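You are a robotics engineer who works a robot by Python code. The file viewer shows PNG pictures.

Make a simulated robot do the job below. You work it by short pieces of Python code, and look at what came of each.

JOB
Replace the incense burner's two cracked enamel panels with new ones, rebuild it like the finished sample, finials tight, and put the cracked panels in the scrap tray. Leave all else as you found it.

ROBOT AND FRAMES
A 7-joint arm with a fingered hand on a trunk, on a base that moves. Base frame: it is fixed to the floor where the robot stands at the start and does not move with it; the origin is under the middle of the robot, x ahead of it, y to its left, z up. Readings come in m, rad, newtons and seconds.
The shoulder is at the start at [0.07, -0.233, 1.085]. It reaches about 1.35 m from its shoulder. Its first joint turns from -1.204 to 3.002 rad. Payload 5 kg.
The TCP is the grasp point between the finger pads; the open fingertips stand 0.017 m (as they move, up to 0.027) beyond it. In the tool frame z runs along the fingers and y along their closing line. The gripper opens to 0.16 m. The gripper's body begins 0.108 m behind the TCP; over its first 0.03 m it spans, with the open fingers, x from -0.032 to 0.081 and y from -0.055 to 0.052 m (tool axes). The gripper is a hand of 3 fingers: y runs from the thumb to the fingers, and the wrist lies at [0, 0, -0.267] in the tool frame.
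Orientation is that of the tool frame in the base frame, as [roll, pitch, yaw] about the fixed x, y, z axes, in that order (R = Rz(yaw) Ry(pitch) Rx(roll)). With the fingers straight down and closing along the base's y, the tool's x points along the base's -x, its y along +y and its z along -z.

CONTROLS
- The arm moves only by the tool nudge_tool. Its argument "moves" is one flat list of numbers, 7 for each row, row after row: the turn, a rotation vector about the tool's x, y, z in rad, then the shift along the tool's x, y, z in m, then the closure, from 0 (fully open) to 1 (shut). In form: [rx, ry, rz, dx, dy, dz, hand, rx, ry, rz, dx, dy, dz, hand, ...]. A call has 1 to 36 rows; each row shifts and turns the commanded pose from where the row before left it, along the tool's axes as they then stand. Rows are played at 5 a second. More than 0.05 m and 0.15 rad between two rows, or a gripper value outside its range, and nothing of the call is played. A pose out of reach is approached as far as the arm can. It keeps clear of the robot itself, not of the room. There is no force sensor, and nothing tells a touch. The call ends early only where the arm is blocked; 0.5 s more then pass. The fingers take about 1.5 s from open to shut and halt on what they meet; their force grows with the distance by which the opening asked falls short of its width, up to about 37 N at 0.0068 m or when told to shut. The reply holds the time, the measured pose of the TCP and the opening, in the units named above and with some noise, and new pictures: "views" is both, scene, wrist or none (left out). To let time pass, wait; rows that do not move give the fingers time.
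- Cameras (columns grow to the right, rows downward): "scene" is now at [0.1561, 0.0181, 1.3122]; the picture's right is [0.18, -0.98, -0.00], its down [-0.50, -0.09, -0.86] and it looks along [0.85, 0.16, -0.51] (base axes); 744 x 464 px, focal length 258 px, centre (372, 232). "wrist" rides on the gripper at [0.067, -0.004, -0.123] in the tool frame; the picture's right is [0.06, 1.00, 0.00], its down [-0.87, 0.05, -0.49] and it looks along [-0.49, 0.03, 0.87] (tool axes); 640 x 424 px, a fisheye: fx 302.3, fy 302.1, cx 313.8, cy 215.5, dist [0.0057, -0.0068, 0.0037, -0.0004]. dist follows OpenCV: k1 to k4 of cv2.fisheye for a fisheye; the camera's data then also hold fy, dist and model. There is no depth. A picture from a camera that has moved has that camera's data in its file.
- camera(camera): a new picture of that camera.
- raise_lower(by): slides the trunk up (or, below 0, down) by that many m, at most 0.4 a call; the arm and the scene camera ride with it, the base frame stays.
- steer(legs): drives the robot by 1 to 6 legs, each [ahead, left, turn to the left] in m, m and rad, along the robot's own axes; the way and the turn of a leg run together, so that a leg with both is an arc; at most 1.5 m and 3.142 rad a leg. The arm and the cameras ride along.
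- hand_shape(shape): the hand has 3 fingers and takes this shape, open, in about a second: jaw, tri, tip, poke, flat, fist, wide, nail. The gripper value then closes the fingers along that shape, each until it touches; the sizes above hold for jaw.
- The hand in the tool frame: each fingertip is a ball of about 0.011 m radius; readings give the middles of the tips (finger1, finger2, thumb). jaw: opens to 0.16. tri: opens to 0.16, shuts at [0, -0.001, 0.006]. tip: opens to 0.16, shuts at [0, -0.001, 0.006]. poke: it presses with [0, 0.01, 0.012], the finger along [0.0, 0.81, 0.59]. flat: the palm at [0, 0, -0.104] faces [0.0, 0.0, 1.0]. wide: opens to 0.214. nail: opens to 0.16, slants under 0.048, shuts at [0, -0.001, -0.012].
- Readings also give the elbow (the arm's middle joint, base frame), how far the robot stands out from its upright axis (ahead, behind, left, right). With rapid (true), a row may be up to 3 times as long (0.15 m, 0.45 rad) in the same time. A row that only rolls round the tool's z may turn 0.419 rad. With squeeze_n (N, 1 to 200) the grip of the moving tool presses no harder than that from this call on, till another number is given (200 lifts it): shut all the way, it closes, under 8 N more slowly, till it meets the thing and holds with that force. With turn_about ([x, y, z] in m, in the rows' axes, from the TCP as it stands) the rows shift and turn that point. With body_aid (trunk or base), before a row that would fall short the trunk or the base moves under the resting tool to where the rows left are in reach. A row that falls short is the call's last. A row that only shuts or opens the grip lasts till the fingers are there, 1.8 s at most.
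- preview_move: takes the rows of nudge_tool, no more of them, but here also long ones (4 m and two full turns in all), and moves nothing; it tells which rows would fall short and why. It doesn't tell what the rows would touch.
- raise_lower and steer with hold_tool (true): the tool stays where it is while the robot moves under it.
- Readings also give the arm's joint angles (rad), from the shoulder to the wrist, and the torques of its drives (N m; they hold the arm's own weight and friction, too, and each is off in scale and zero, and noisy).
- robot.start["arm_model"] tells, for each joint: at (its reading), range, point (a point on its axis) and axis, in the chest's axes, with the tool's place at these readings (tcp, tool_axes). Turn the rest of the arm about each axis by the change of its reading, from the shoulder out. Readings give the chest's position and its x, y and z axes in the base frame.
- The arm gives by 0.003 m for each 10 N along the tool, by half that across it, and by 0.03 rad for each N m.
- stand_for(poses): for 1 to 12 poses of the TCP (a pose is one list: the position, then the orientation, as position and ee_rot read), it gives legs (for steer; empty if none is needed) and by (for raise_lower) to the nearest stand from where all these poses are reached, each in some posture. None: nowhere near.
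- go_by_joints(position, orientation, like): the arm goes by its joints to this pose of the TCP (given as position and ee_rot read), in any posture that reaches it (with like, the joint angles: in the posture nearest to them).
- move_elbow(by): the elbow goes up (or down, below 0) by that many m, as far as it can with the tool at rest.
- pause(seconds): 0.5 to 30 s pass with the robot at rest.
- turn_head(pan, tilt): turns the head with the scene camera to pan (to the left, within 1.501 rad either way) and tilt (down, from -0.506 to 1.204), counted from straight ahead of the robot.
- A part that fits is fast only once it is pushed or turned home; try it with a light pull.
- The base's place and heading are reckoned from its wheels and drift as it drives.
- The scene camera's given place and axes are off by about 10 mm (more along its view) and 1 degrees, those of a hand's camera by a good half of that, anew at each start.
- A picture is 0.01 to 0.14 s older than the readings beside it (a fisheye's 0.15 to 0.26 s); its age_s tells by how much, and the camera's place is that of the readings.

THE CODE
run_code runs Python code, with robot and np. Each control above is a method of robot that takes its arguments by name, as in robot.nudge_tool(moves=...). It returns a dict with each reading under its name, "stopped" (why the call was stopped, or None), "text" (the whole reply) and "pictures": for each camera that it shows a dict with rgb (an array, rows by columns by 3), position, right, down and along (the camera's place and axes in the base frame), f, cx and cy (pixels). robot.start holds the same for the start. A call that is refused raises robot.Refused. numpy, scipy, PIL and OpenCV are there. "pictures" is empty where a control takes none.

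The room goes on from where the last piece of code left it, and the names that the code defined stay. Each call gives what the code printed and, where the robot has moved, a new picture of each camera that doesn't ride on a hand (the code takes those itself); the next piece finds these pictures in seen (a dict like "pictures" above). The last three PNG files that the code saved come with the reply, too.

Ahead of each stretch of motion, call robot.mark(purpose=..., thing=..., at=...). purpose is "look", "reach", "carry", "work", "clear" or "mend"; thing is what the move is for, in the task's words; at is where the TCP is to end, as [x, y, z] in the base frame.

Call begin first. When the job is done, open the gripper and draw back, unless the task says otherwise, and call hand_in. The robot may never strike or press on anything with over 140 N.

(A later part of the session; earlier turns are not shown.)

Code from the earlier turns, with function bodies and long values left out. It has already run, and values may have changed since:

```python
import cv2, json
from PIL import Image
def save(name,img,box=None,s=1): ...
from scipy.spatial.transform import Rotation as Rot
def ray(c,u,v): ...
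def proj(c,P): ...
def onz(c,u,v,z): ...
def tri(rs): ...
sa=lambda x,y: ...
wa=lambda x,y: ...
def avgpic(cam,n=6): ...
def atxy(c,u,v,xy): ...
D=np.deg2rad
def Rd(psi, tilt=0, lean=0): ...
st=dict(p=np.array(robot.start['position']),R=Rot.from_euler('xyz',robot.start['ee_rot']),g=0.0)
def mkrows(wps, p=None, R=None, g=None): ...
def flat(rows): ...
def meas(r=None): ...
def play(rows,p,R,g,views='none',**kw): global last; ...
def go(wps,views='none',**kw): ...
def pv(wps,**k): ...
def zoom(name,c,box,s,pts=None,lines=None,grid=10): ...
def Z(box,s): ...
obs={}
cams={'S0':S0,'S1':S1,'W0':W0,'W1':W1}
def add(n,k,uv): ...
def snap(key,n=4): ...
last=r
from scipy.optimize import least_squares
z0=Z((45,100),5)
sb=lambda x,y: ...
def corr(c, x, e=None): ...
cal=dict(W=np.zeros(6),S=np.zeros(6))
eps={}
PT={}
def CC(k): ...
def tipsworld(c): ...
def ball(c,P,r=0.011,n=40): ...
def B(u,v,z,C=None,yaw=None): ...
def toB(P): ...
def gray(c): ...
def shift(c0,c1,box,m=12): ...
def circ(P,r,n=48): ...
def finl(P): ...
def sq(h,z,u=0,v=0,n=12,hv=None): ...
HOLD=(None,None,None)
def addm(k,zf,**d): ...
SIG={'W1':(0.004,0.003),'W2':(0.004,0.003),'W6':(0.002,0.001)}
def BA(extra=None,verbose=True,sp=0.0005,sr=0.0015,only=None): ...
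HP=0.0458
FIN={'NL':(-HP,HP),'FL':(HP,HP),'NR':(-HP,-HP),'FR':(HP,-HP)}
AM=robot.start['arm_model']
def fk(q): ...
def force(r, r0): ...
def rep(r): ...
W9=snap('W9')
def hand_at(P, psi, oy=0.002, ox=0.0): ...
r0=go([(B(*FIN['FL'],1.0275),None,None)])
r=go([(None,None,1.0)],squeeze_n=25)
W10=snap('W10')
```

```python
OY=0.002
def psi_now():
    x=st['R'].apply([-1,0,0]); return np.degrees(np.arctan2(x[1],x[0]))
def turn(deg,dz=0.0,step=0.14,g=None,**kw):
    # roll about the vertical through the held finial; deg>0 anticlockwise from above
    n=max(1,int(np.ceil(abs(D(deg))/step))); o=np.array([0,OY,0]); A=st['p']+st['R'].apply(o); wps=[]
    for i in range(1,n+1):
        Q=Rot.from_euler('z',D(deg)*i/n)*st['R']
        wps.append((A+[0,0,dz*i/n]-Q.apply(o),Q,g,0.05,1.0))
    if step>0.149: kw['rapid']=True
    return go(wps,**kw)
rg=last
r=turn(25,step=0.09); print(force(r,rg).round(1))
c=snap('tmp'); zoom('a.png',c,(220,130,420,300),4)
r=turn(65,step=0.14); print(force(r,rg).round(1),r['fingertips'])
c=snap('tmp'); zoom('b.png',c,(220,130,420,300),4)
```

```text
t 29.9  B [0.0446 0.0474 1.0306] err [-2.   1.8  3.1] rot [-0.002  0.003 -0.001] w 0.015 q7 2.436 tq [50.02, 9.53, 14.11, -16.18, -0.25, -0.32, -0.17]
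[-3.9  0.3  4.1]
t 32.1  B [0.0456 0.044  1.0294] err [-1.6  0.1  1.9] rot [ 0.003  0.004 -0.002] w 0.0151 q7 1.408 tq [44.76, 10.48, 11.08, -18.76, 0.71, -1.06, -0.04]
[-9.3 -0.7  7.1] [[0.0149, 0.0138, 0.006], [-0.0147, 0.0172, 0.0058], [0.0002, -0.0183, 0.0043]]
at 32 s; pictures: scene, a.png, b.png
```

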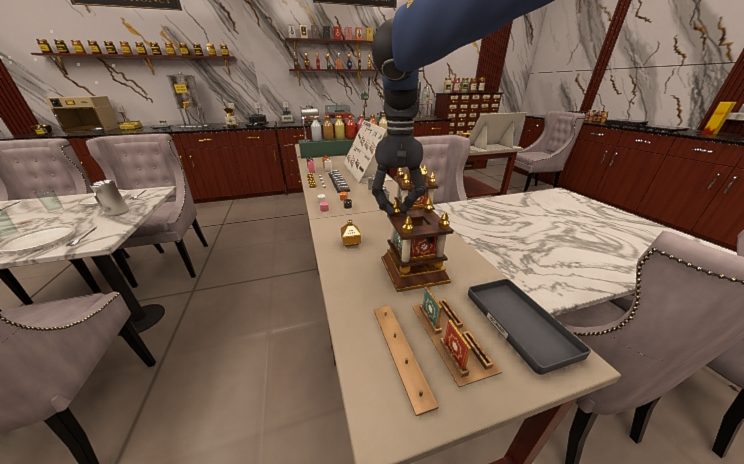

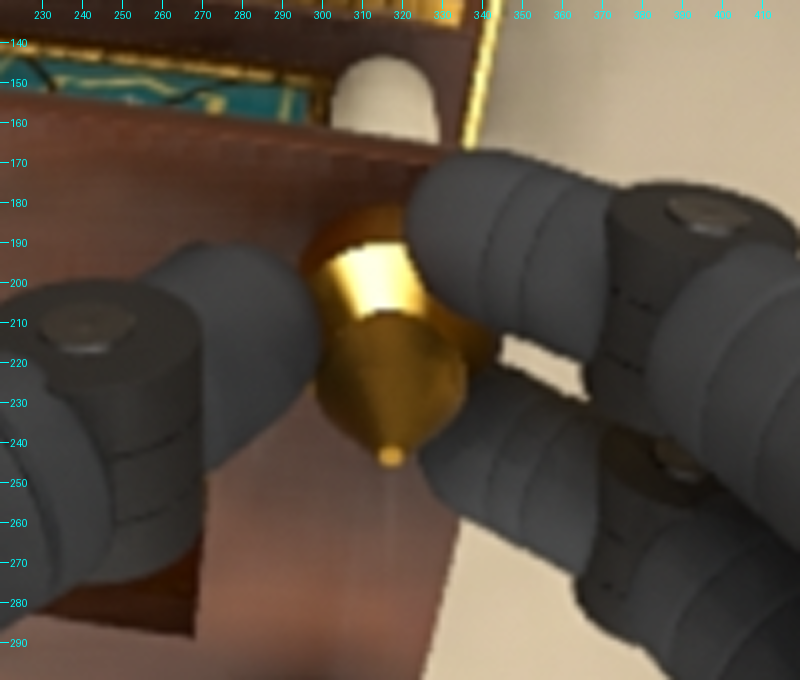

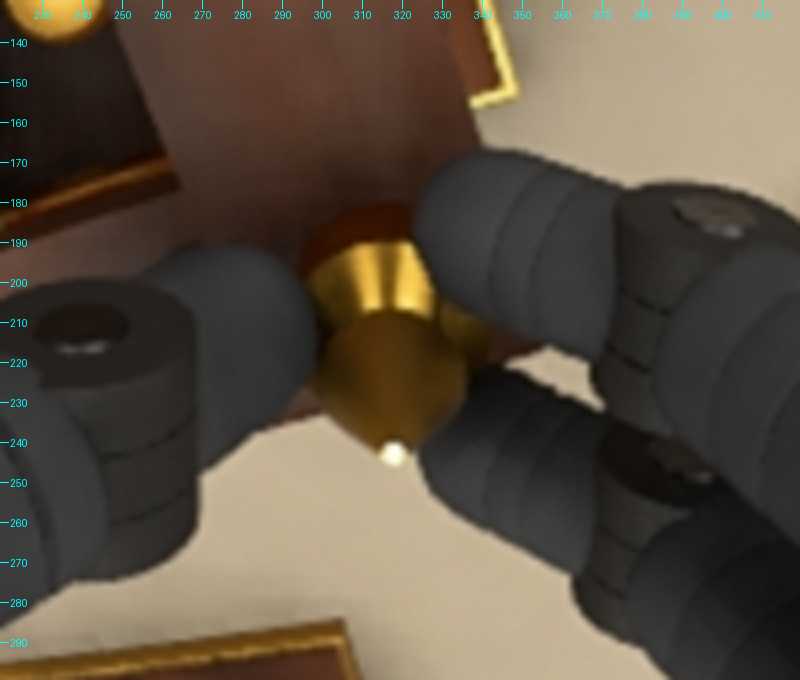

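```python
robot.mark(purpose='mend',thing="far-left finial (grip lower)",at=list(B(*FIN['FL'],1.026)))
r=go([(None,None,0.76)])
def roll_to(A,psi,g=None,step=0.3,z=None):
    # free roll (fingers open) so that the point A ends at the grasp centre with heading psi (unwrapped)
    d=psi-st['psi']; n=max(1,int(np.ceil(abs(D(d))/step))); o=np.array([0,OY,0]); A0=st['p']+st['R'].apply(o); wps=[]
    for i in range(1,n+1):
        Q=Rd(st['psi']+d*i/n); wps.append((A0+(np.array(A)-A0)*i/n-Q.apply(o),Q,g,0.1,1.0))
    st['psi']=psi
    return wps
st['psi']=psi_now(); print(st['psi'])
r0=go(roll_to(B(*FIN['FL'],1.0255),-85)+[HOLD],rapid=True)
c=snap('W11'); 
L=finl(B(*FIN['FL'],1.005)); zoom('a.png',CC('W11'),(220,130,420,300),5,lines=L)
```

```text
t 33.5  B [0.0464 0.0439 1.0273] err [-0.9  0.3 -0.2] rot [ 0.003  0.004 -0.004] w 0.0385 q7 1.414 tq [49.52, 10.56, 13.47, -19.31, -0.29, 0.3, 0.0]
5.0
t 35.2  B [0.0435 0.0467 1.0248] err [-0.5  0.  -0.7] rot [ 0.008  0.003 -0.007] w 0.0382 q7 2.859 tq [53.3, 6.98, 16.95, -16.07, -0.14, 0.48, -0.07]
at 35 s; pictures: scene, a.png
```

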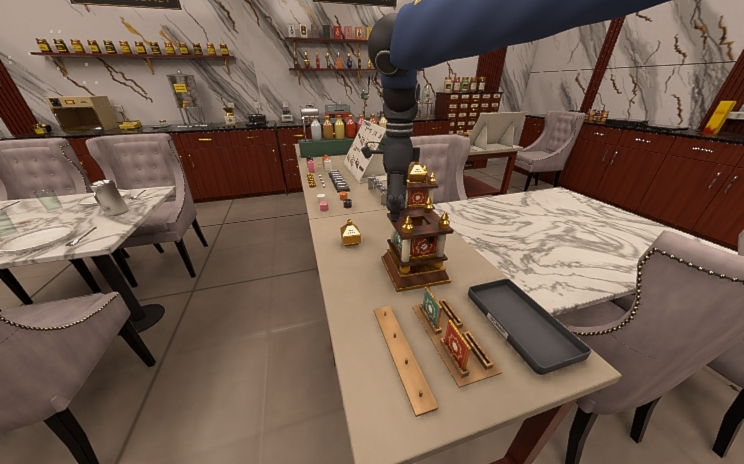

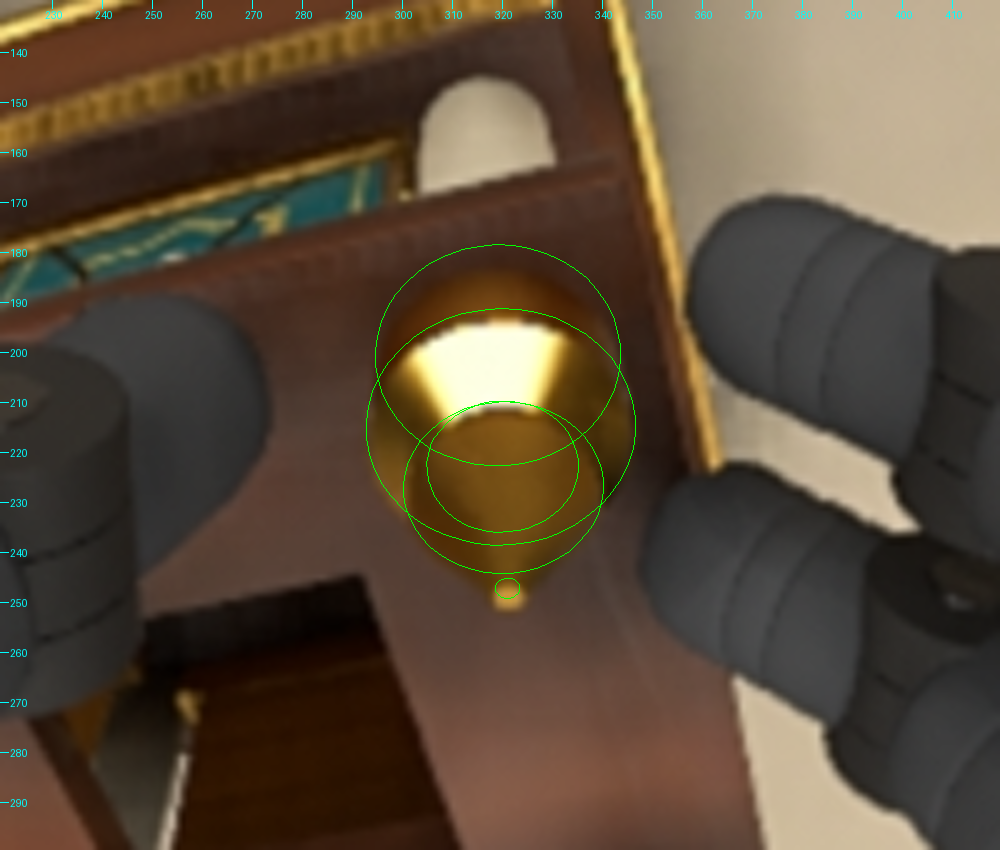

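```python
robot.mark(purpose='work',thing="far-left finial (unscrew)",at=list(B(*FIN['FL'],1.027)))
r0=last
rg=go([(None,None,1.0)],squeeze_n=20); print(rg['fingertips'],force(rg,r0).round(1))
ims=[snap('tmp',2)['rgb'][130:300,220:420]]
for i in range(3):
    r=turn(110,dz=0.0005,step=0.145); st['psi']+=110; print(force(r,r0).round(1),r['fingertips'])
    ims.append(snap('U%d'%i,2)['rgb'][130:300,220:420])
    if np.linalg.norm(force(r,r0))>15: break
def sheet(ims,s=3,name='a.png',cols=2):
    while len(ims)%cols: ims=ims+[ims[0]*0]
    im=np.vstack([np.hstack(ims[i:i+cols]) for i in range(0,len(ims),cols)])
    Image.fromarray(cv2.resize(im,None,fx=s,fy=s,interpolation=cv2.INTER_CUBIC)).save(name)
sheet(ims)
S4=avgpic('scene',6); zoom('b.png',S4,(375,185,465,300),8)
```

```text
t 36.5  B [0.0424 0.0474 1.0249] err [-1.8  0.2 -0.6] rot [ 0.005  0.001 -0.   ] w 0.0086 q7 2.852 tq [51.19, 5.66, 18.14, -15.35, 0.88, 0.65, -0.1]
[[0.0158, 0.0153, 0.0077], [-0.0147, 0.0138, 0.0069], [-0.0004, -0.02, 0.0057]] [-0.  -3.2  1.8]
t 39.7  B [0.0457 0.0427 1.0244] err [ 0.4 -1.  -1.6] rot [0.002 0.001 0.004] w 0.008 q7 1.073 tq [50.99, 10.48, 15.73, -19.93, 0.55, 0.54, -0.02]
[-2.4  0.3 -4. ] [[0.0146, 0.0104, 0.0051], [-0.0149, 0.0108, 0.0057], [0.0004, -0.0154, 0.0042]]
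t 42.9  B [0.0486 0.0459 1.0256] err [ 1.1 -0.1 -0.9] rot [-0.001  0.001  0.004] w 0.0079 q7 -0.826 tq [53.29, 11.09, 16.03, -18.18, 0.16, 1.69, 0.09]
[ 2.1  2.1 -6.3] [[0.0146, 0.0104, 0.0051], [-0.0149, 0.0108, 0.0057], [0.0004, -0.0154, 0.0042]]
t 46.1  B [0.043  0.0476 1.0265] err [-1.5 -0.4 -0.5] rot [0.006 0.001 0.004] w 0.0054 q7 -2.669 tq [49.45, 12.73, 12.04, -20.95, -0.25, 0.9, -0.13]
[-2.4  4.7 -5.6] [[0.0154, 0.0113, 0.0066], [-0.0149, 0.0108, 0.0057], [-0.0001, -0.0149, 0.0045]]
at 46 s; pictures: scene, a.png, b.png
```

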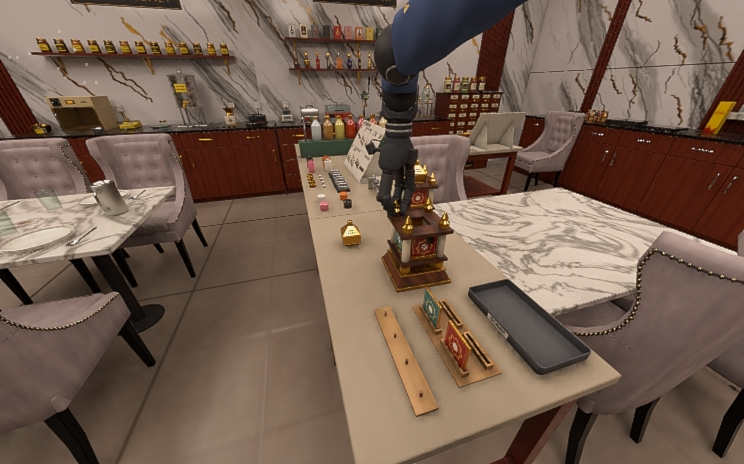

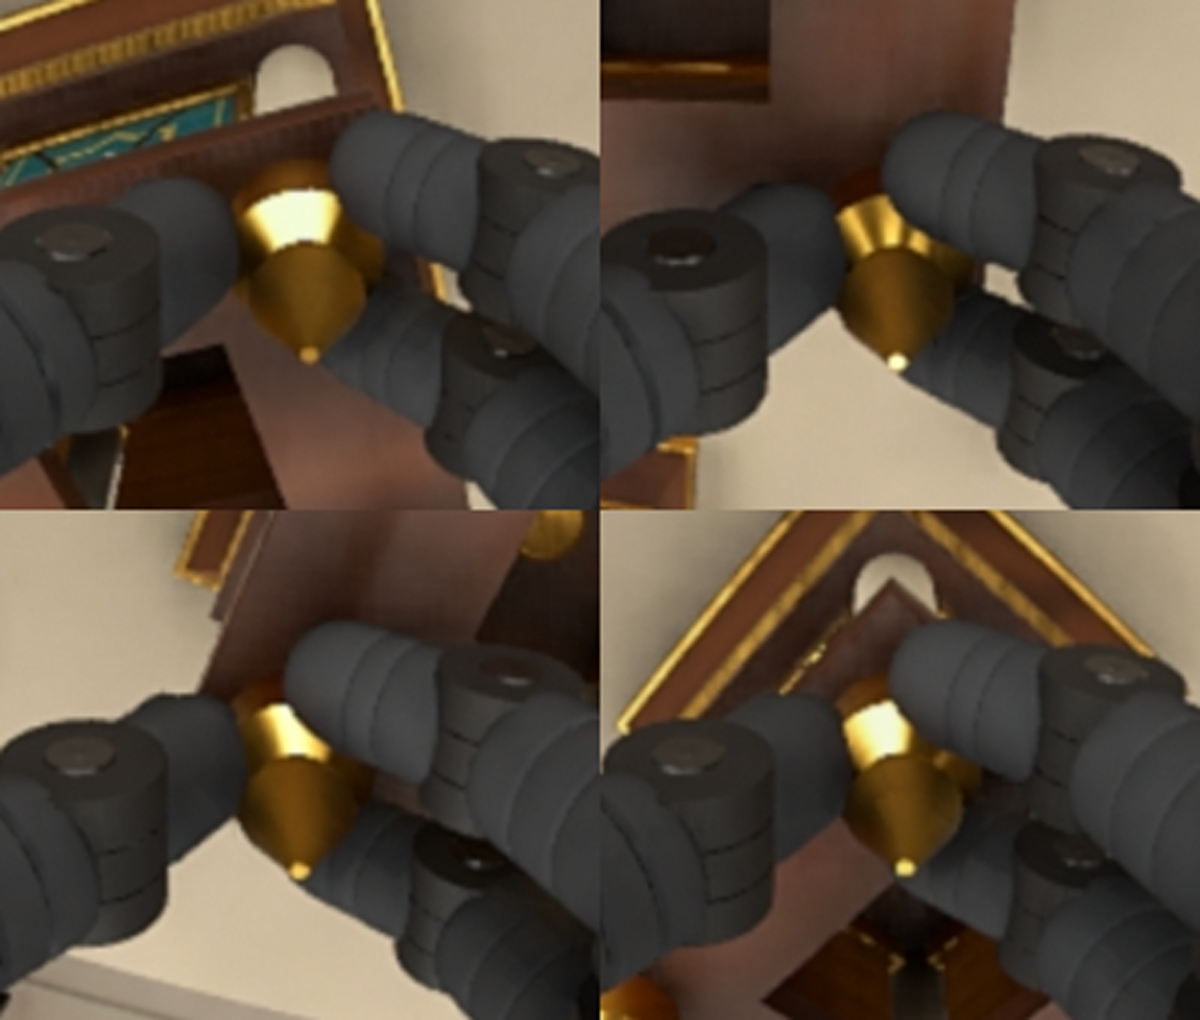

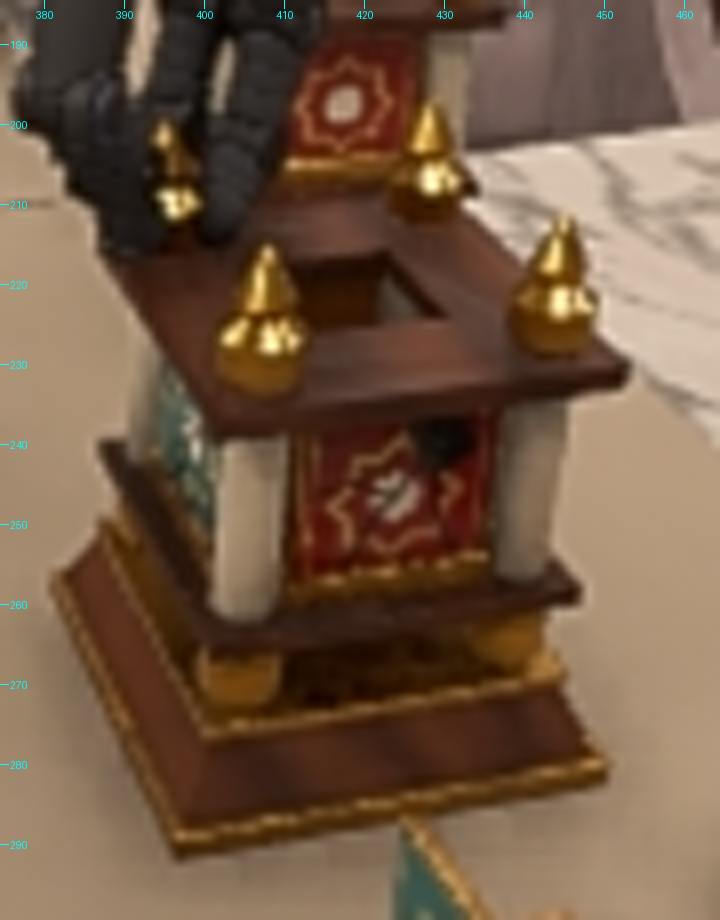

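```python
c=CC('U0'); 
zoom('a.png',c,(270,155,380,275),10,lines=[ball(c,P,0.0094) for P in tipsworld(c)])
c=corr(S4,cal['S']); cw=cams['U2']
zoom('b.png',c,(372,185,420,230),20,lines=[ball(c,P,0.0094) for P in tipsworld(cw)]+finl(B(*FIN['FL'],1.005))+finl(B(*FIN['NL'],1.005))+[sq(0.063,1.005)])
for k in ['W9','W10','W11','U0','U1','U2']:
    print(k,toB(cams[k]['tcp'][0]))
print(last['text'])
```

```text
Traceback (most recent call last):
  File "code28", line 1, in <module>
    c=CC('U0');
  File "code11", line 19, in CC
    def CC(k): return corr(cams[k],cal[k[0]],eps.get(k))
                                   ~~~^^^^^^
KeyError: 'U'
at 46 s; pictures: none, as the robot has not moved
```

```python
def CC(k): return corr(cams[k],cal['S' if k[0]=='S' else 'W'],eps.get(k))
c=CC('U0'); 
zoom('a.png',c,(270,155,380,275),10,lines=[ball(c,P,0.0094) for P in tipsworld(c)])
c=corr(S4,cal['S']); cw=cams['U2']
zoom('b.png',c,(372,185,420,240),20,lines=[ball(c,P,0.0094) for P in tipsworld(cw)]+finl(B(*FIN['FL'],1.005))+finl(B(*FIN['NL'],1.005))+[sq(0.063,1.005)])
for k in ['W9','W10','W11','U0','U1','U2']:
    print(k,toB(cams[k]['tcp'][0]))
print(last['text'])
```

```text
W9 [0.044  0.0459 1.0247]
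W10 [0.0444 0.0474 1.0298]
W11 [0.0435 0.0467 1.0248]
U0 [0.0457 0.0427 1.0244]
U1 [0.0486 0.0459 1.0256]
U2 [0.043  0.0476 1.0265]
t: 46.1
position: [0.7611, 0.0807, 1.0265]
ee_rot: [-3.138, -0.005, 1.138]
gripper_width: 0.0054
shape: tri
fingertips: [[0.0154, 0.0113, 0.0066], [-0.0149, 0.0108, 0.0057], [-0.0001, -0.0149, 0.0045]]
joint angles: [2.506, 0.016, -2.374, 1.627, -0.733, 0.892, -2.669]
joint torques: [49.45, 12.73, 12.04, -20.95, -0.25, 0.9, -0.13]
elbow: [0.4241, -0.2161, 1.521]
joints allow a turn about the tool's z of: [5.934, -0.524]
trunk travel left (down, up): [-0.475, 0.465]
robot x, y, heading: [0.0018, -0.0018, 0.002]
stands out: [0.831, 0.28, 0.28, 0.32]
chest position: [0.0047, -0.001, 1.0847]
chest axes: [[1.0, -0.0001, -0.0045], [0.0001, 1.0, 0.0013], [0.0045, -0.0013, 1.0]]
head pan, tilt: [0.183, 0.532]
at 46 s; pictures: a.png, b.png
```

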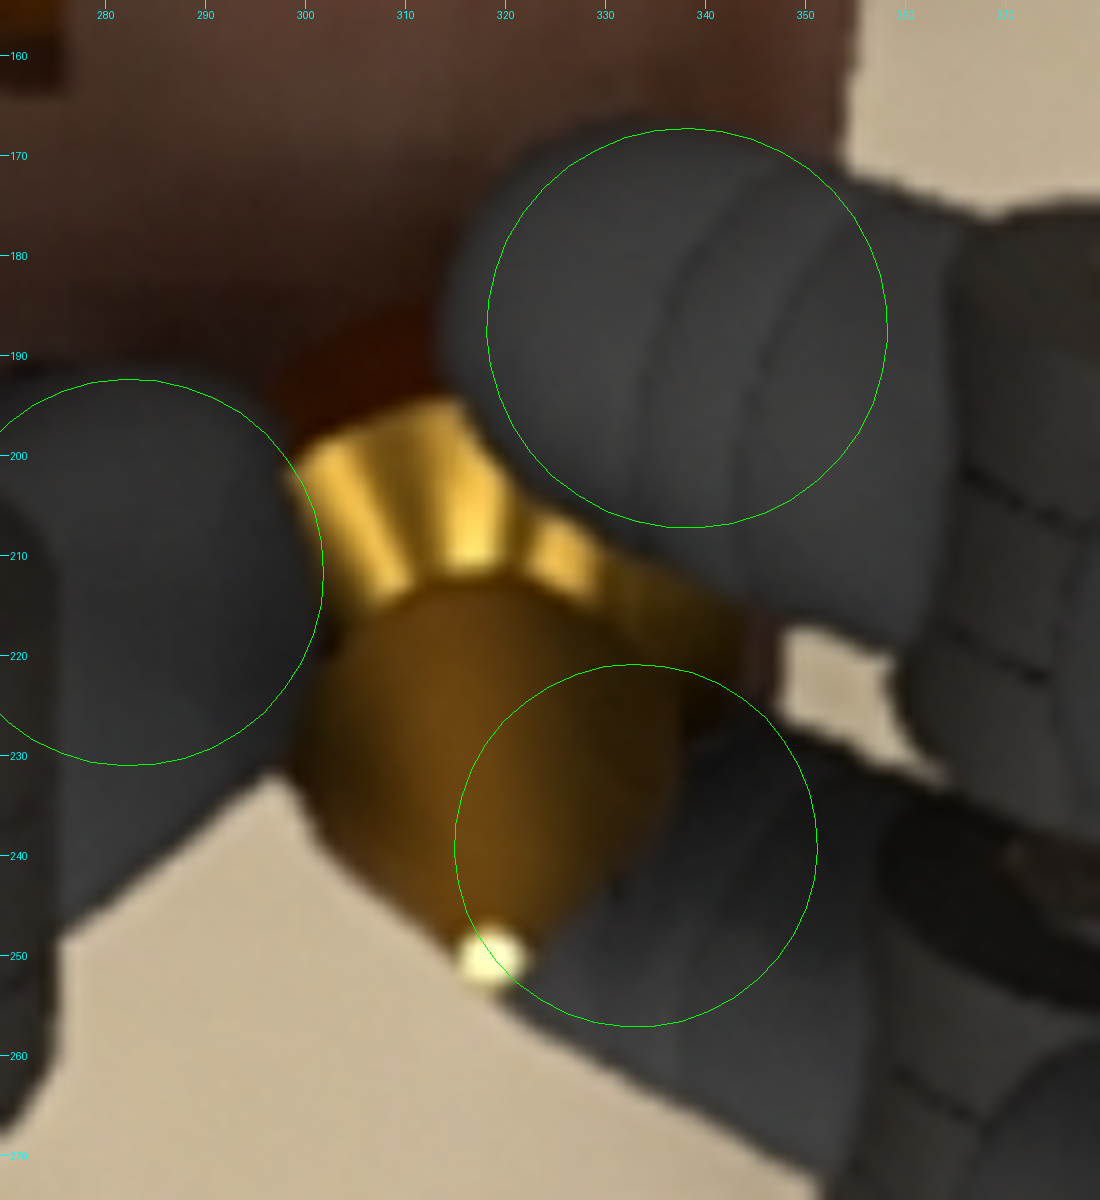

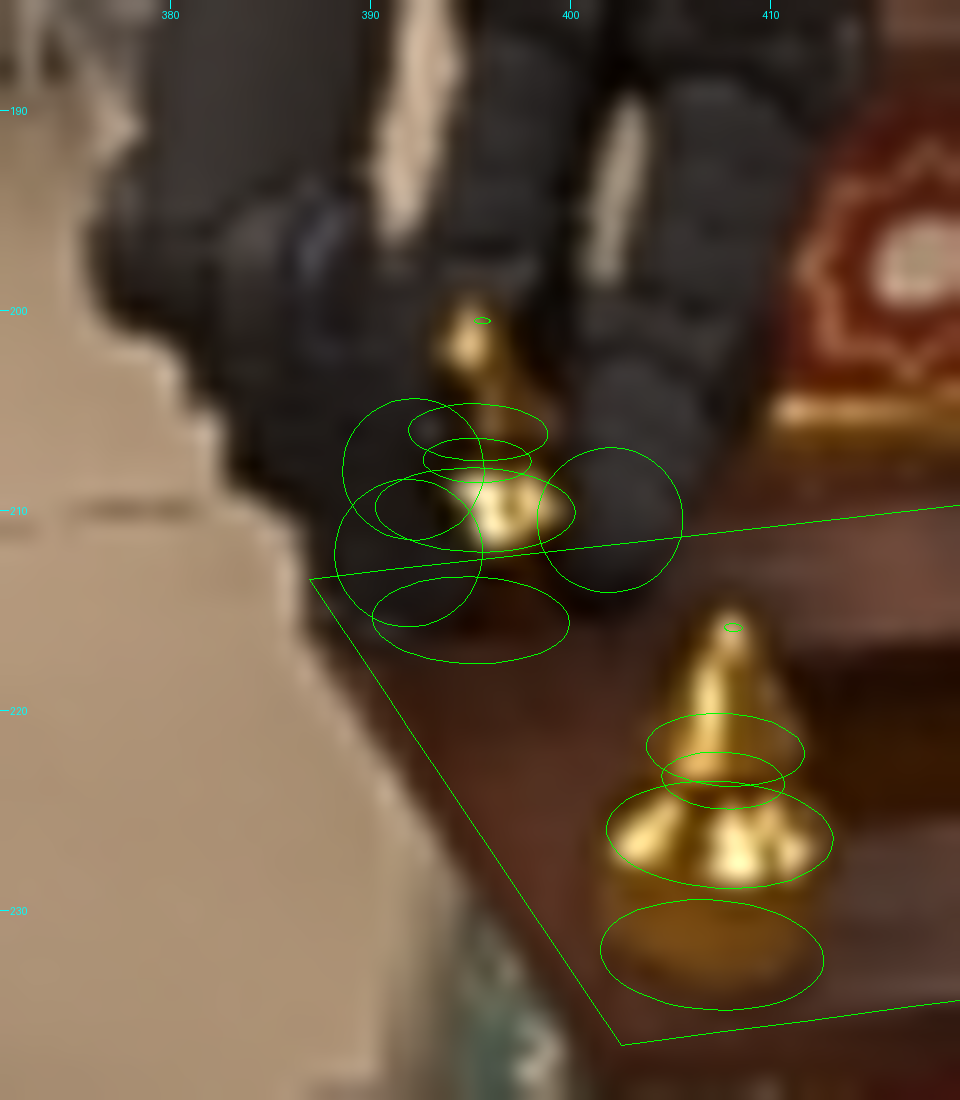

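```python
r0=last; c0=snap('tmp0',2); ims=[c0['rgb'][130:300,220:420]]
for i in range(2):
    r=go([(st['p']+[0,0,0.003],None,None,0.0015),HOLD]); F=force(r,r0); c=snap('tmp',2); s=shift(c0,c,(310,238,330,256),8)
    print(F.round(1),s,r['fingertips']); ims.append(c['rgb'][130:300,220:420])
    if F[2]<-6 or s[1]<-2: break
sheet(ims)
```

```text
t 47.0  B [0.0431 0.0475 1.0266] err [-1.4 -0.4 -3.4] rot [0.004 0.004 0.001] w 0.0053 q7 -2.665 tq [54.4, 15.52, 12.92, -23.7, -0.53, 0.5, 0.03]
[-1.  1. -7.] [-0.4807 -0.0591  0.9622] [[0.0149, 0.0102, 0.0059], [-0.0149, 0.0108, 0.0057], [-0.0001, -0.0149, 0.0045]]
at 47 s; pictures: scene, a.png
```

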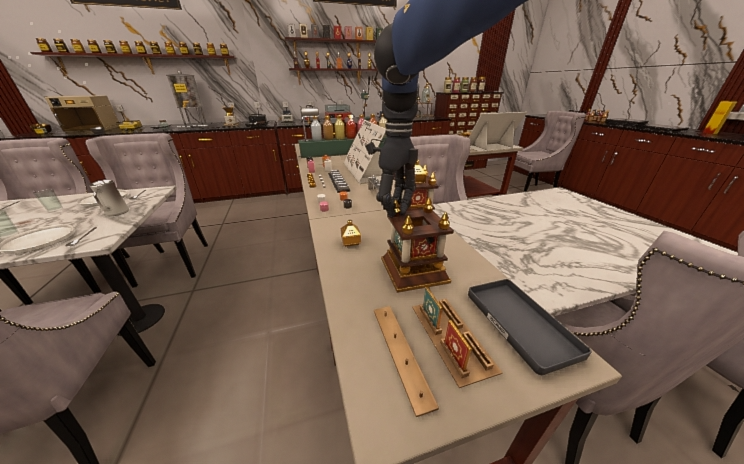

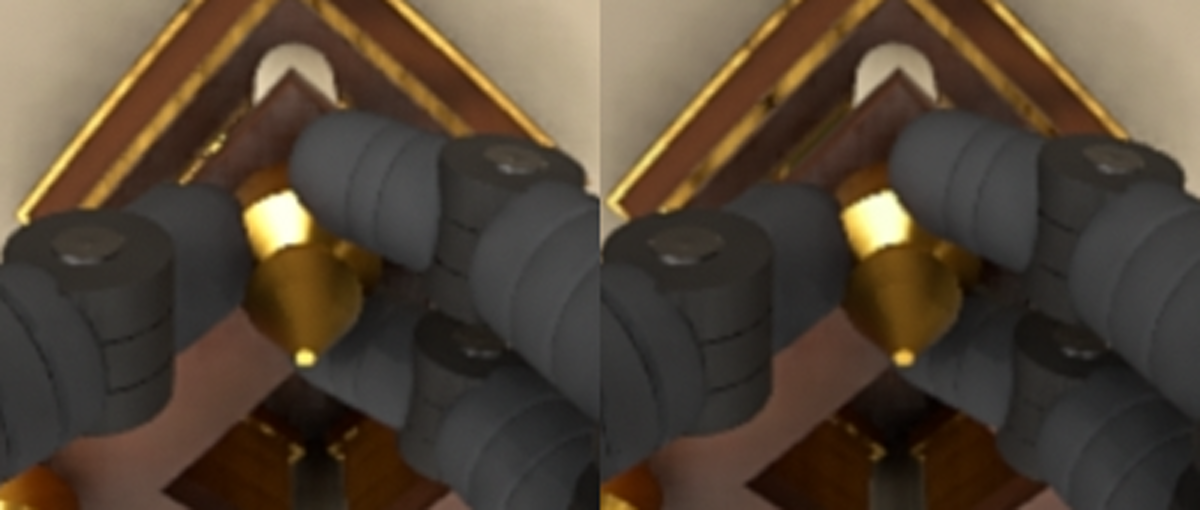

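```python
r=go([(st['p']-[0,0,0.0035],None,None)])
r=go([(None,None,0.76)])
r0=go(roll_to(B(*FIN['FL'],1.026),-85,step=0.35)+[HOLD],rapid=True)
c=snap('W12')
L=finl(B(*FIN['FL'],1.005))+[sq(0.063,1.005),sq(0.075,0.8595)]; zoom('a.png',CC('W12'),(180,90,420,380),4,lines=L)
for z in [1.023,1.0205,1.018,1.0155]:
    r=go([(st['p']*[1,1,0]+[0,0,z],None,None)]); F=force(r,r0); print(z,F.round(1),r['fingertips'])
    if F[2]>6: break
```

```text
t 47.6  B [0.0432 0.0475 1.0264] err [-1.3 -0.4 -0.1] rot [0.005 0.002 0.001] w 0.0058 q7 -2.665 tq [48.23, 12.12, 10.63, -20.73, -0.69, 0.66, -0.08]
t 49.1  B [0.043  0.0473 1.0264] err [-1.4 -0.7 -0.1] rot [0.004 0.004 0.001] w 0.039 q7 -2.665 tq [47.53, 12.16, 11.26, -20.49, -0.36, 0.36, 0.01]
t 53.2  B [0.0438 0.0482 1.0249] err [-0.8  1.5 -1.1] rot [-0.     0.003 -0.   ] w 0.039 q7 2.826 tq [54.24, 8.02, 18.05, -14.86, -0.36, 0.39, -0.05]
t 53.9  B [0.0431 0.0483 1.0229] err [-1.5  1.3 -0.1] rot [0.002 0.004 0.004] w 0.0393 q7 2.836 tq [51.04, 7.24, 15.82, -13.89, -0.36, 0.07, 0.06]
1.023 [-1.2  0.2  5.3] [[0.0149, 0.0305, 0.0061], [-0.0146, 0.0311, 0.0071], [-0.0004, -0.0314, 0.0041]]
t 54.2  B [0.0428 0.0483 1.0225] err [-1.8  1.2  2. ] rot [0.002 0.009 0.004] w 0.0395 q7 2.834 tq [47.36, 6.03, 14.55, -13.32, -0.4, 0.06, -0.04]
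1.0205 [-1.4  0.   9.3] [[0.0149, 0.0305, 0.0061], [-0.0146, 0.0311, 0.0071], [-0.0004, -0.0314, 0.0041]]
at 54 s; pictures: scene, a.png
```

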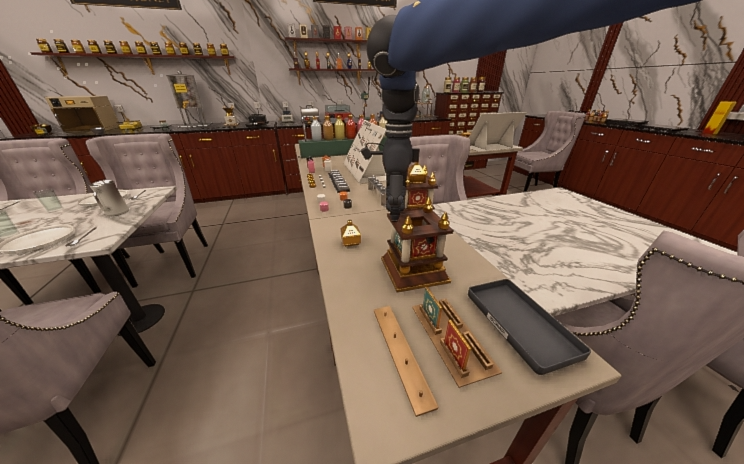

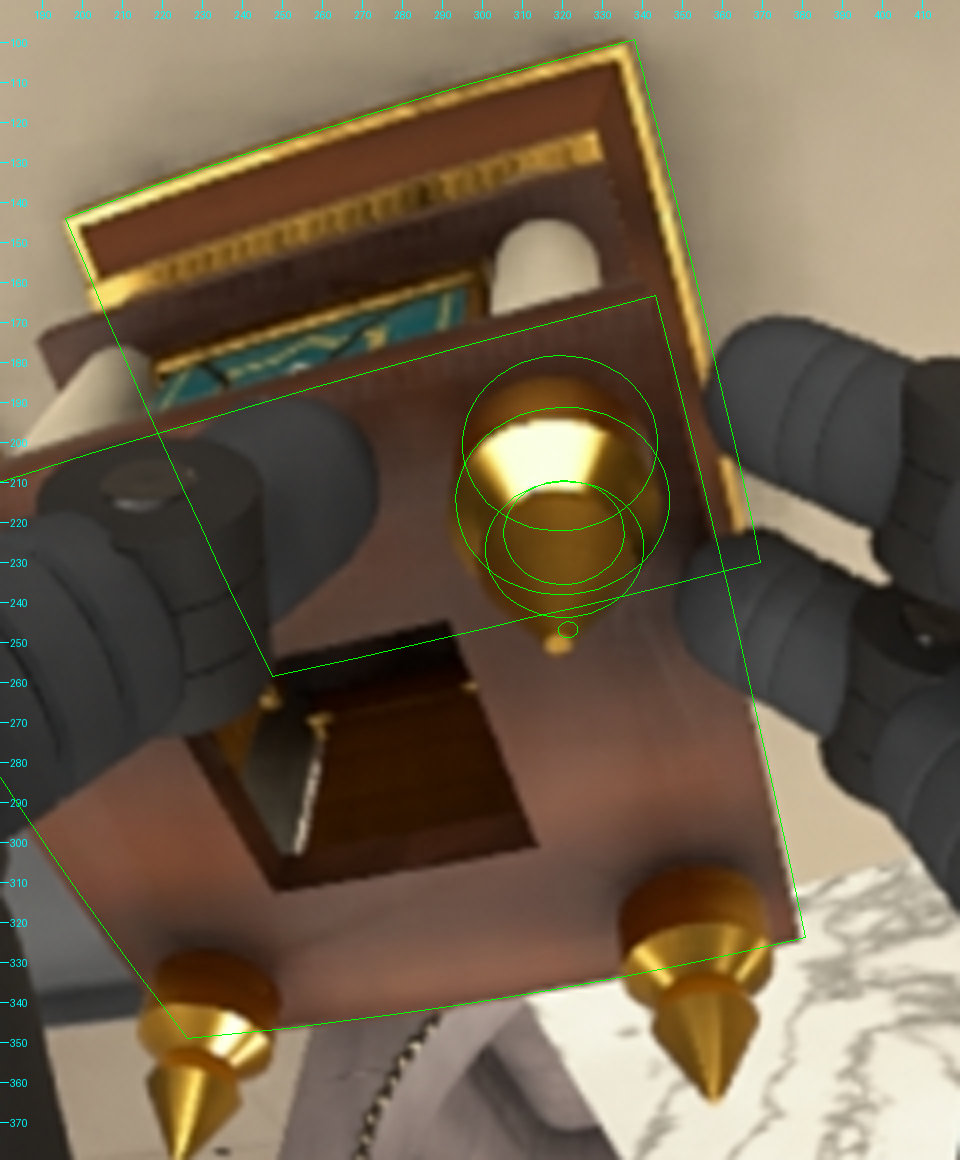

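```python
def track(c0,c1,uv,h=7,m=10):
    u,v=int(round(uv[0])),int(round(uv[1])); s=shift(c0,c1,(u-h,v-h,u+h+1,v+h+1),m); return np.array(uv)+s[:2],s[2]
def pnp(c,P,UV,prior=(0.01,0.004)):
    def f(e): return np.concatenate([(proj(corr(c,np.zeros(6),e),P)-UV).ravel()/0.4,e[:3]/prior[0],e[3:]/prior[1]])
    o=least_squares(f,np.zeros(6),loss='soft_l1',x_scale=0.001); return corr(c,np.zeros(6),o.x),o
P=np.array([B(0.063,0.063,1.005),B(0.063,-0.063,1.005),B(0.0235,0.0235,1.005),B(0.0235,-0.0235,1.005),B(-0.0235,-0.0235,1.005),B(*FIN['FR'],1.047),B(*FIN['NR'],1.047),B(0.075,0.075,0.8595),B(-0.075,0.075,0.8595),B(-0.061,0.062,0.924)])
c9=CC('W9'); uv9=proj(c9,P); tip9=np.array([320.3,251.2])
for k in ['W11','W12']:
    t=[track(cams['W9'],cams[k],uv) for uv in uv9]; print(np.array([q for _,q in t]).round(2))
    UV=np.array([a for a,_ in t]); ok=np.array([q for _,q in t])>0.8
    c,o=pnp(CC(k),P[ok],UV[ok]); print(k,(o.x*1000).round(1),np.abs(proj(c,P[ok])-UV[ok]).max().round(2))
    tp,q=track(cams['W9'],cams[k],tip9,5); print(tp,q,atxy(c,*tp,B(*FIN['FL'],0)[:2])-atxy(c9,*tip9,B(*FIN['FL'],0)[:2]))
sheet([cams[k]['rgb'][150:270,280:370] for k in ['W9','W11','W12']],5,cols=3)
```

```text
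[0.98 0.96 0.98 0.99 0.97 0.99 0.97 0.96 0.96 0.99]
W11 [ 0.4  4.3 16.5  1.6 -2.2  0.9] 4.58
[321.4633 248.6876] 0.9548210501670837 [0.0007 0.0002 0.0011]
[0.98 0.97 0.99 0.99 0.97 0.99 0.97 0.97 0.96 1.  ]
W12 [-0.4  2.5 -1.5  1.8 -2.2 -0.1] 0.59
[319.3393 250.288 ] 0.9845988154411316 [-0.0001 -0.      0.0013]
at 54 s; pictures: a.png
```

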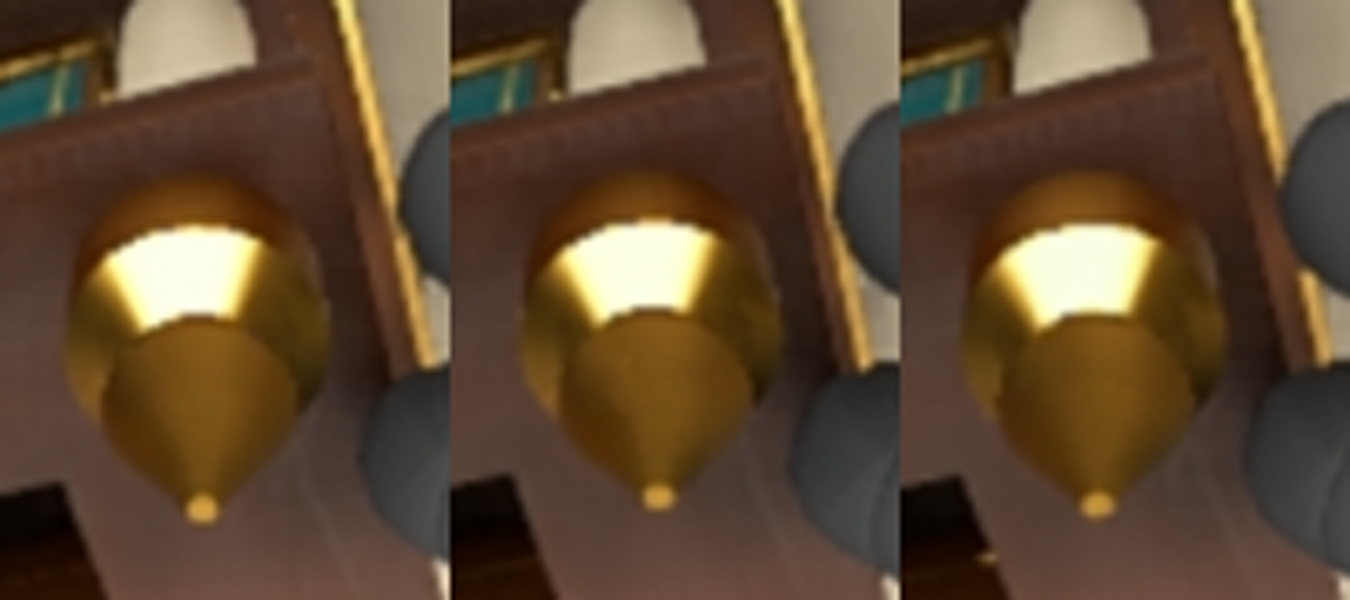

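```python
r0=go([(st['p']*[1,1,0]+[0,0,1.026],None,None)])
rg=go([(None,None,1.0)],squeeze_n=15); print(rg['fingertips'],force(rg,r0).round(1))
ims=[snap('tmp',2)['rgb'][130:300,220:420]]
for i in range(3):
    r=turn(110,dz=0.0008,step=0.22); st['psi']+=110; print(force(r,r0).round(1),r['fingertips'])
    ims.append(snap('U%d'%i,2)['rgb'][130:300,220:420])
    if np.linalg.norm(force(r,r0))>15: break
sheet(ims)
```

```text
t 54.9  B [0.0432 0.0469 1.0249] err [-0.8  0.1 -1.1] rot [0.002 0.004 0.006] w 0.0376 q7 2.834 tq [53.64, 8.0, 18.13, -15.64, -0.27, 0.34, 0.02]
t 56.2  B [0.043  0.0469 1.025 ] err [-1.  0. -1.] rot [-0.001  0.004  0.001] w 0.0143 q7 2.834 tq [53.25, 9.03, 18.48, -15.42, 0.01, 0.08, 0.1]
[[0.0153, 0.0178, 0.0053], [-0.0143, 0.0183, 0.0072], [0.0003, -0.02, 0.0049]] [-0.9 -0.2 -0.3]
t 58.4  B [0.0456 0.0428 1.0256] err [ 0.2 -1.  -1.2] rot [-0.001  0.002  0.006] w 0.0143 q7 1.065 tq [51.04, 10.12, 16.27, -17.87, 0.2, 1.42, -0.06]
[ 0.8  1.  -2.4] [[0.015, 0.0168, 0.0059], [-0.0143, 0.0183, 0.0072], [0.0003, -0.02, 0.0049]]
t 60.6  B [0.0486 0.0471 1.0251] err [ 0.6  1.  -2.5] rot [0.005 0.001 0.003] w 0.0142 q7 -0.834 tq [51.28, 12.48, 12.81, -17.4, -1.2, 1.26, 0.08]
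[ 0.4  6.5 -2.4] [[0.015, 0.0168, 0.0059], [-0.0153, 0.0161, 0.0074], [0.0003, -0.02, 0.0049]]
t 62.8  B [0.0434 0.0482 1.0268] err [-1.4  0.3 -1.6] rot [0.004 0.002 0.004] w 0.0138 q7 -2.686 tq [50.85, 14.08, 11.45, -22.73, -0.77, 0.25, 0.02]
[-5.   6.  -6.4] [[0.0154, 0.0184, 0.0054], [-0.0153, 0.0161, 0.0074], [0.0, -0.018, 0.005]]
at 63 s; pictures: scene, a.png
```

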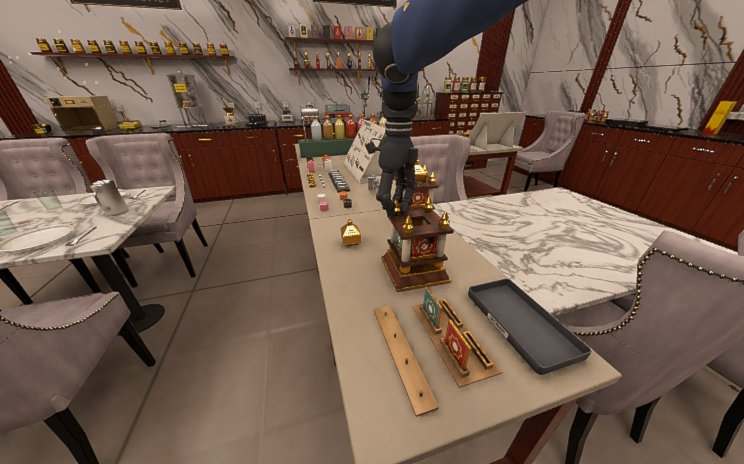

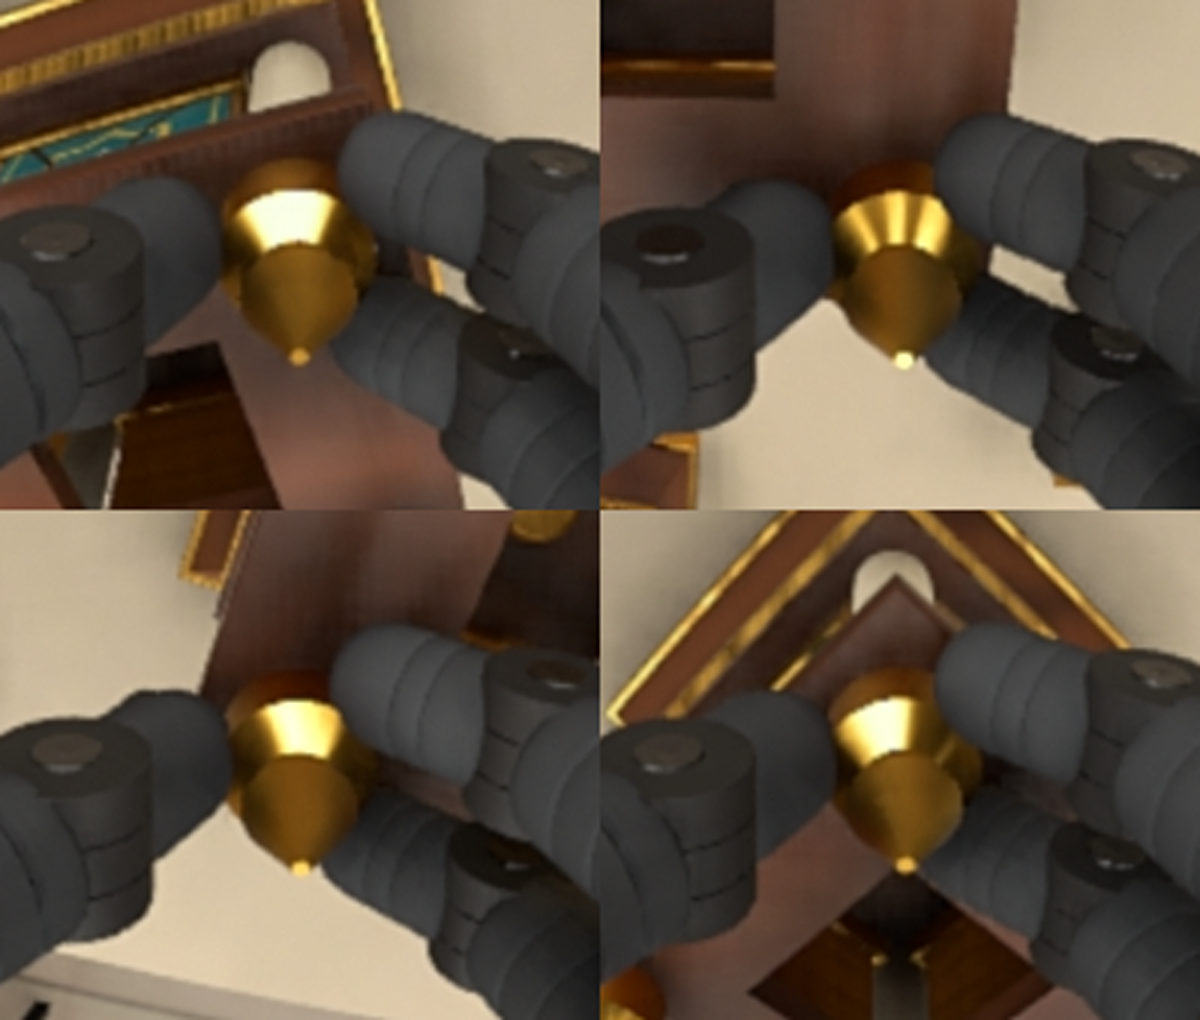

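```python
r0=last; c0=snap('tmp0',2); ims=[c0['rgb'][100:300,200:440]]
r=go([(st['p']+[0,0,0.002],None,None,0.001),HOLD]); F=force(r,r0); c=snap('tmp',2)
print(F.round(1),shift(c0,c,(310,238,330,256),8),shift(c0,c,(262,270,300,298),8),shift(c0,c,(215,170,250,205),8)); ims.append(c['rgb'][100:300,200:440])
sheet(ims)
```

```text
t 63.4  B [0.0434 0.0482 1.0272] err [-1.4  0.3 -3.2] rot [ 0.002  0.002 -0.   ] w 0.0138 q7 -2.683 tq [54.29, 15.5, 12.4, -23.4, -0.67, 0.25, -0.02]
[ 0.5  0.1 -3.8] [-0.2465 -0.2469  0.9821] [-0.4962 -0.9179  0.9924] [ 0.0814 -0.8186  0.9718]
at 63 s; pictures: scene, a.png
```

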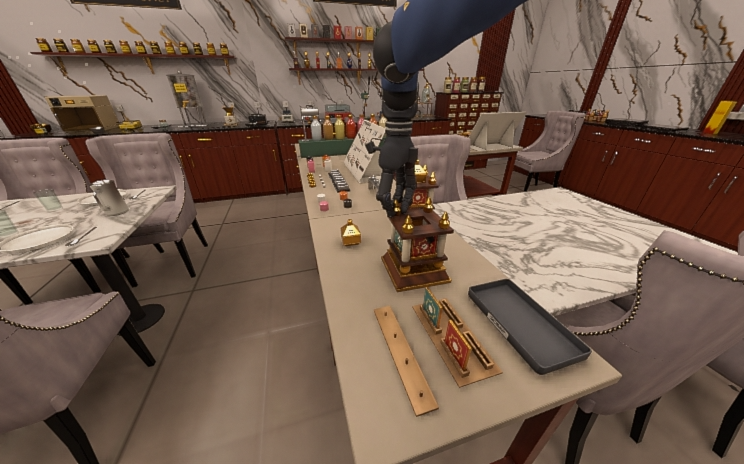

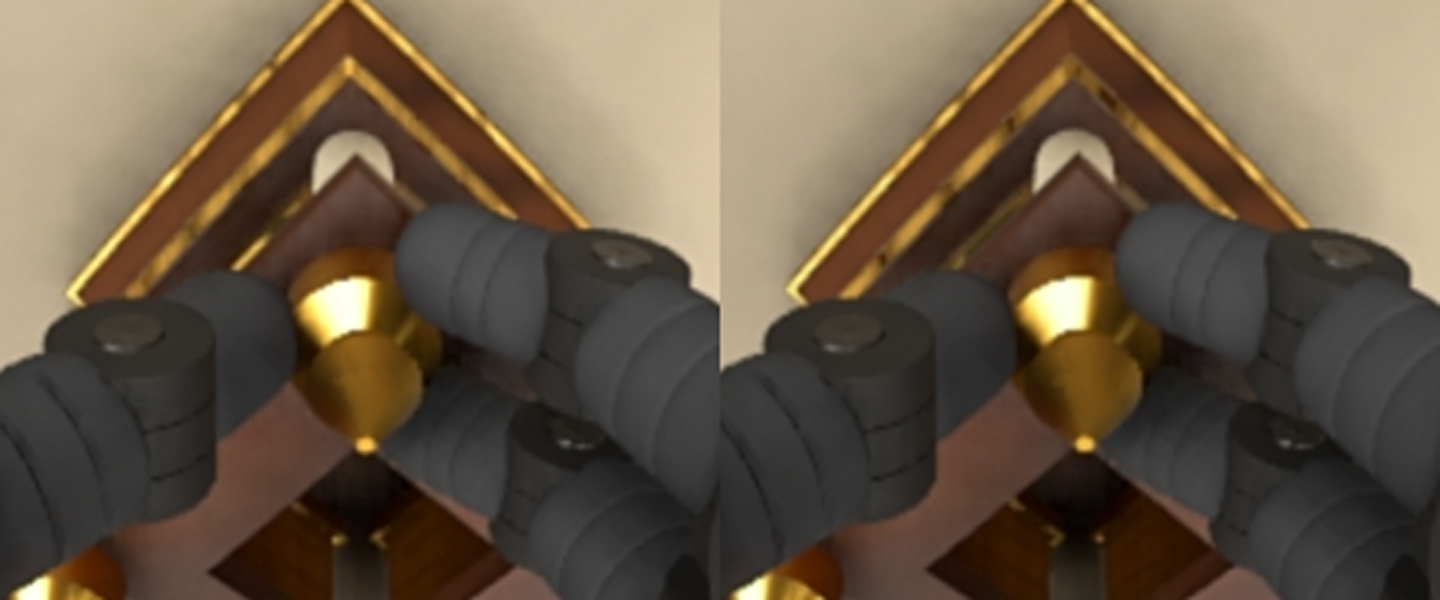

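```python
r=go([(st['p']-[0,0,0.003],None,None)])
r=go([(None,None,0.76)])
r0=go(roll_to(B(*FIN['FL'],1.027),-85,step=0.38)+[HOLD,HOLD],rapid=True)
k='W13'; snap(k)
def rise(k):
    t=[track(cams['W9'],cams[k],uv) for uv in uv9]
    UV=np.array([a for a,_ in t]); ok=np.array([q for _,q in t])>0.9
    c,o=pnp(CC(k),P[ok],UV[ok]); print(k,(o.x*1000).round(1),np.abs(proj(c,P[ok])-UV[ok]).max().round(2))
    tp,q=track(cams['W9'],cams[k],tip9,5); print(tp,q,atxy(c,*tp,B(*FIN['FL'],0)[:2])-atxy(c9,*tip9,B(*FIN['FL'],0)[:2]))
rise(k)
sheet([cams[k]['rgb'][150:270,280:370] for k in ['W9','W12','W13']],5,cols=3)
S4=avgpic('scene',6); zoom('b.png',S4,(375,185,465,300),8)
```

```text
t 63.9  B [0.0433 0.0482 1.0267] err [-1.5  0.3 -0.7] rot [ 0.003 -0.001 -0.001] w 0.0138 q7 -2.681 tq [50.6, 12.57, 10.62, -21.41, -0.7, 0.56, -0.08]
t 65.1  B [0.0433 0.048  1.027 ] err [-1.4  0.1 -0.4] rot [ 0.002  0.002 -0.   ] w 0.0387 q7 -2.683 tq [47.95, 11.89, 11.79, -19.58, -0.34, 0.33, -0.03]
t 68.9  B [0.0445 0.0468 1.0274] err [0.4 0.5 0.4] rot [ 0.001  0.002 -0.   ] w 0.0388 q7 2.801 tq [54.93, 8.08, 19.06, -13.8, -0.22, 0.42, -0.01]
W13 [-2.9 -0.5 -0.2 -0.7 -0.9 -0.1] 0.68
[318.6873 247.7303] 0.9170941114425659 [-0.0005 -0.0001  0.0008]
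at 69 s; pictures: scene, a.png, b.png
```

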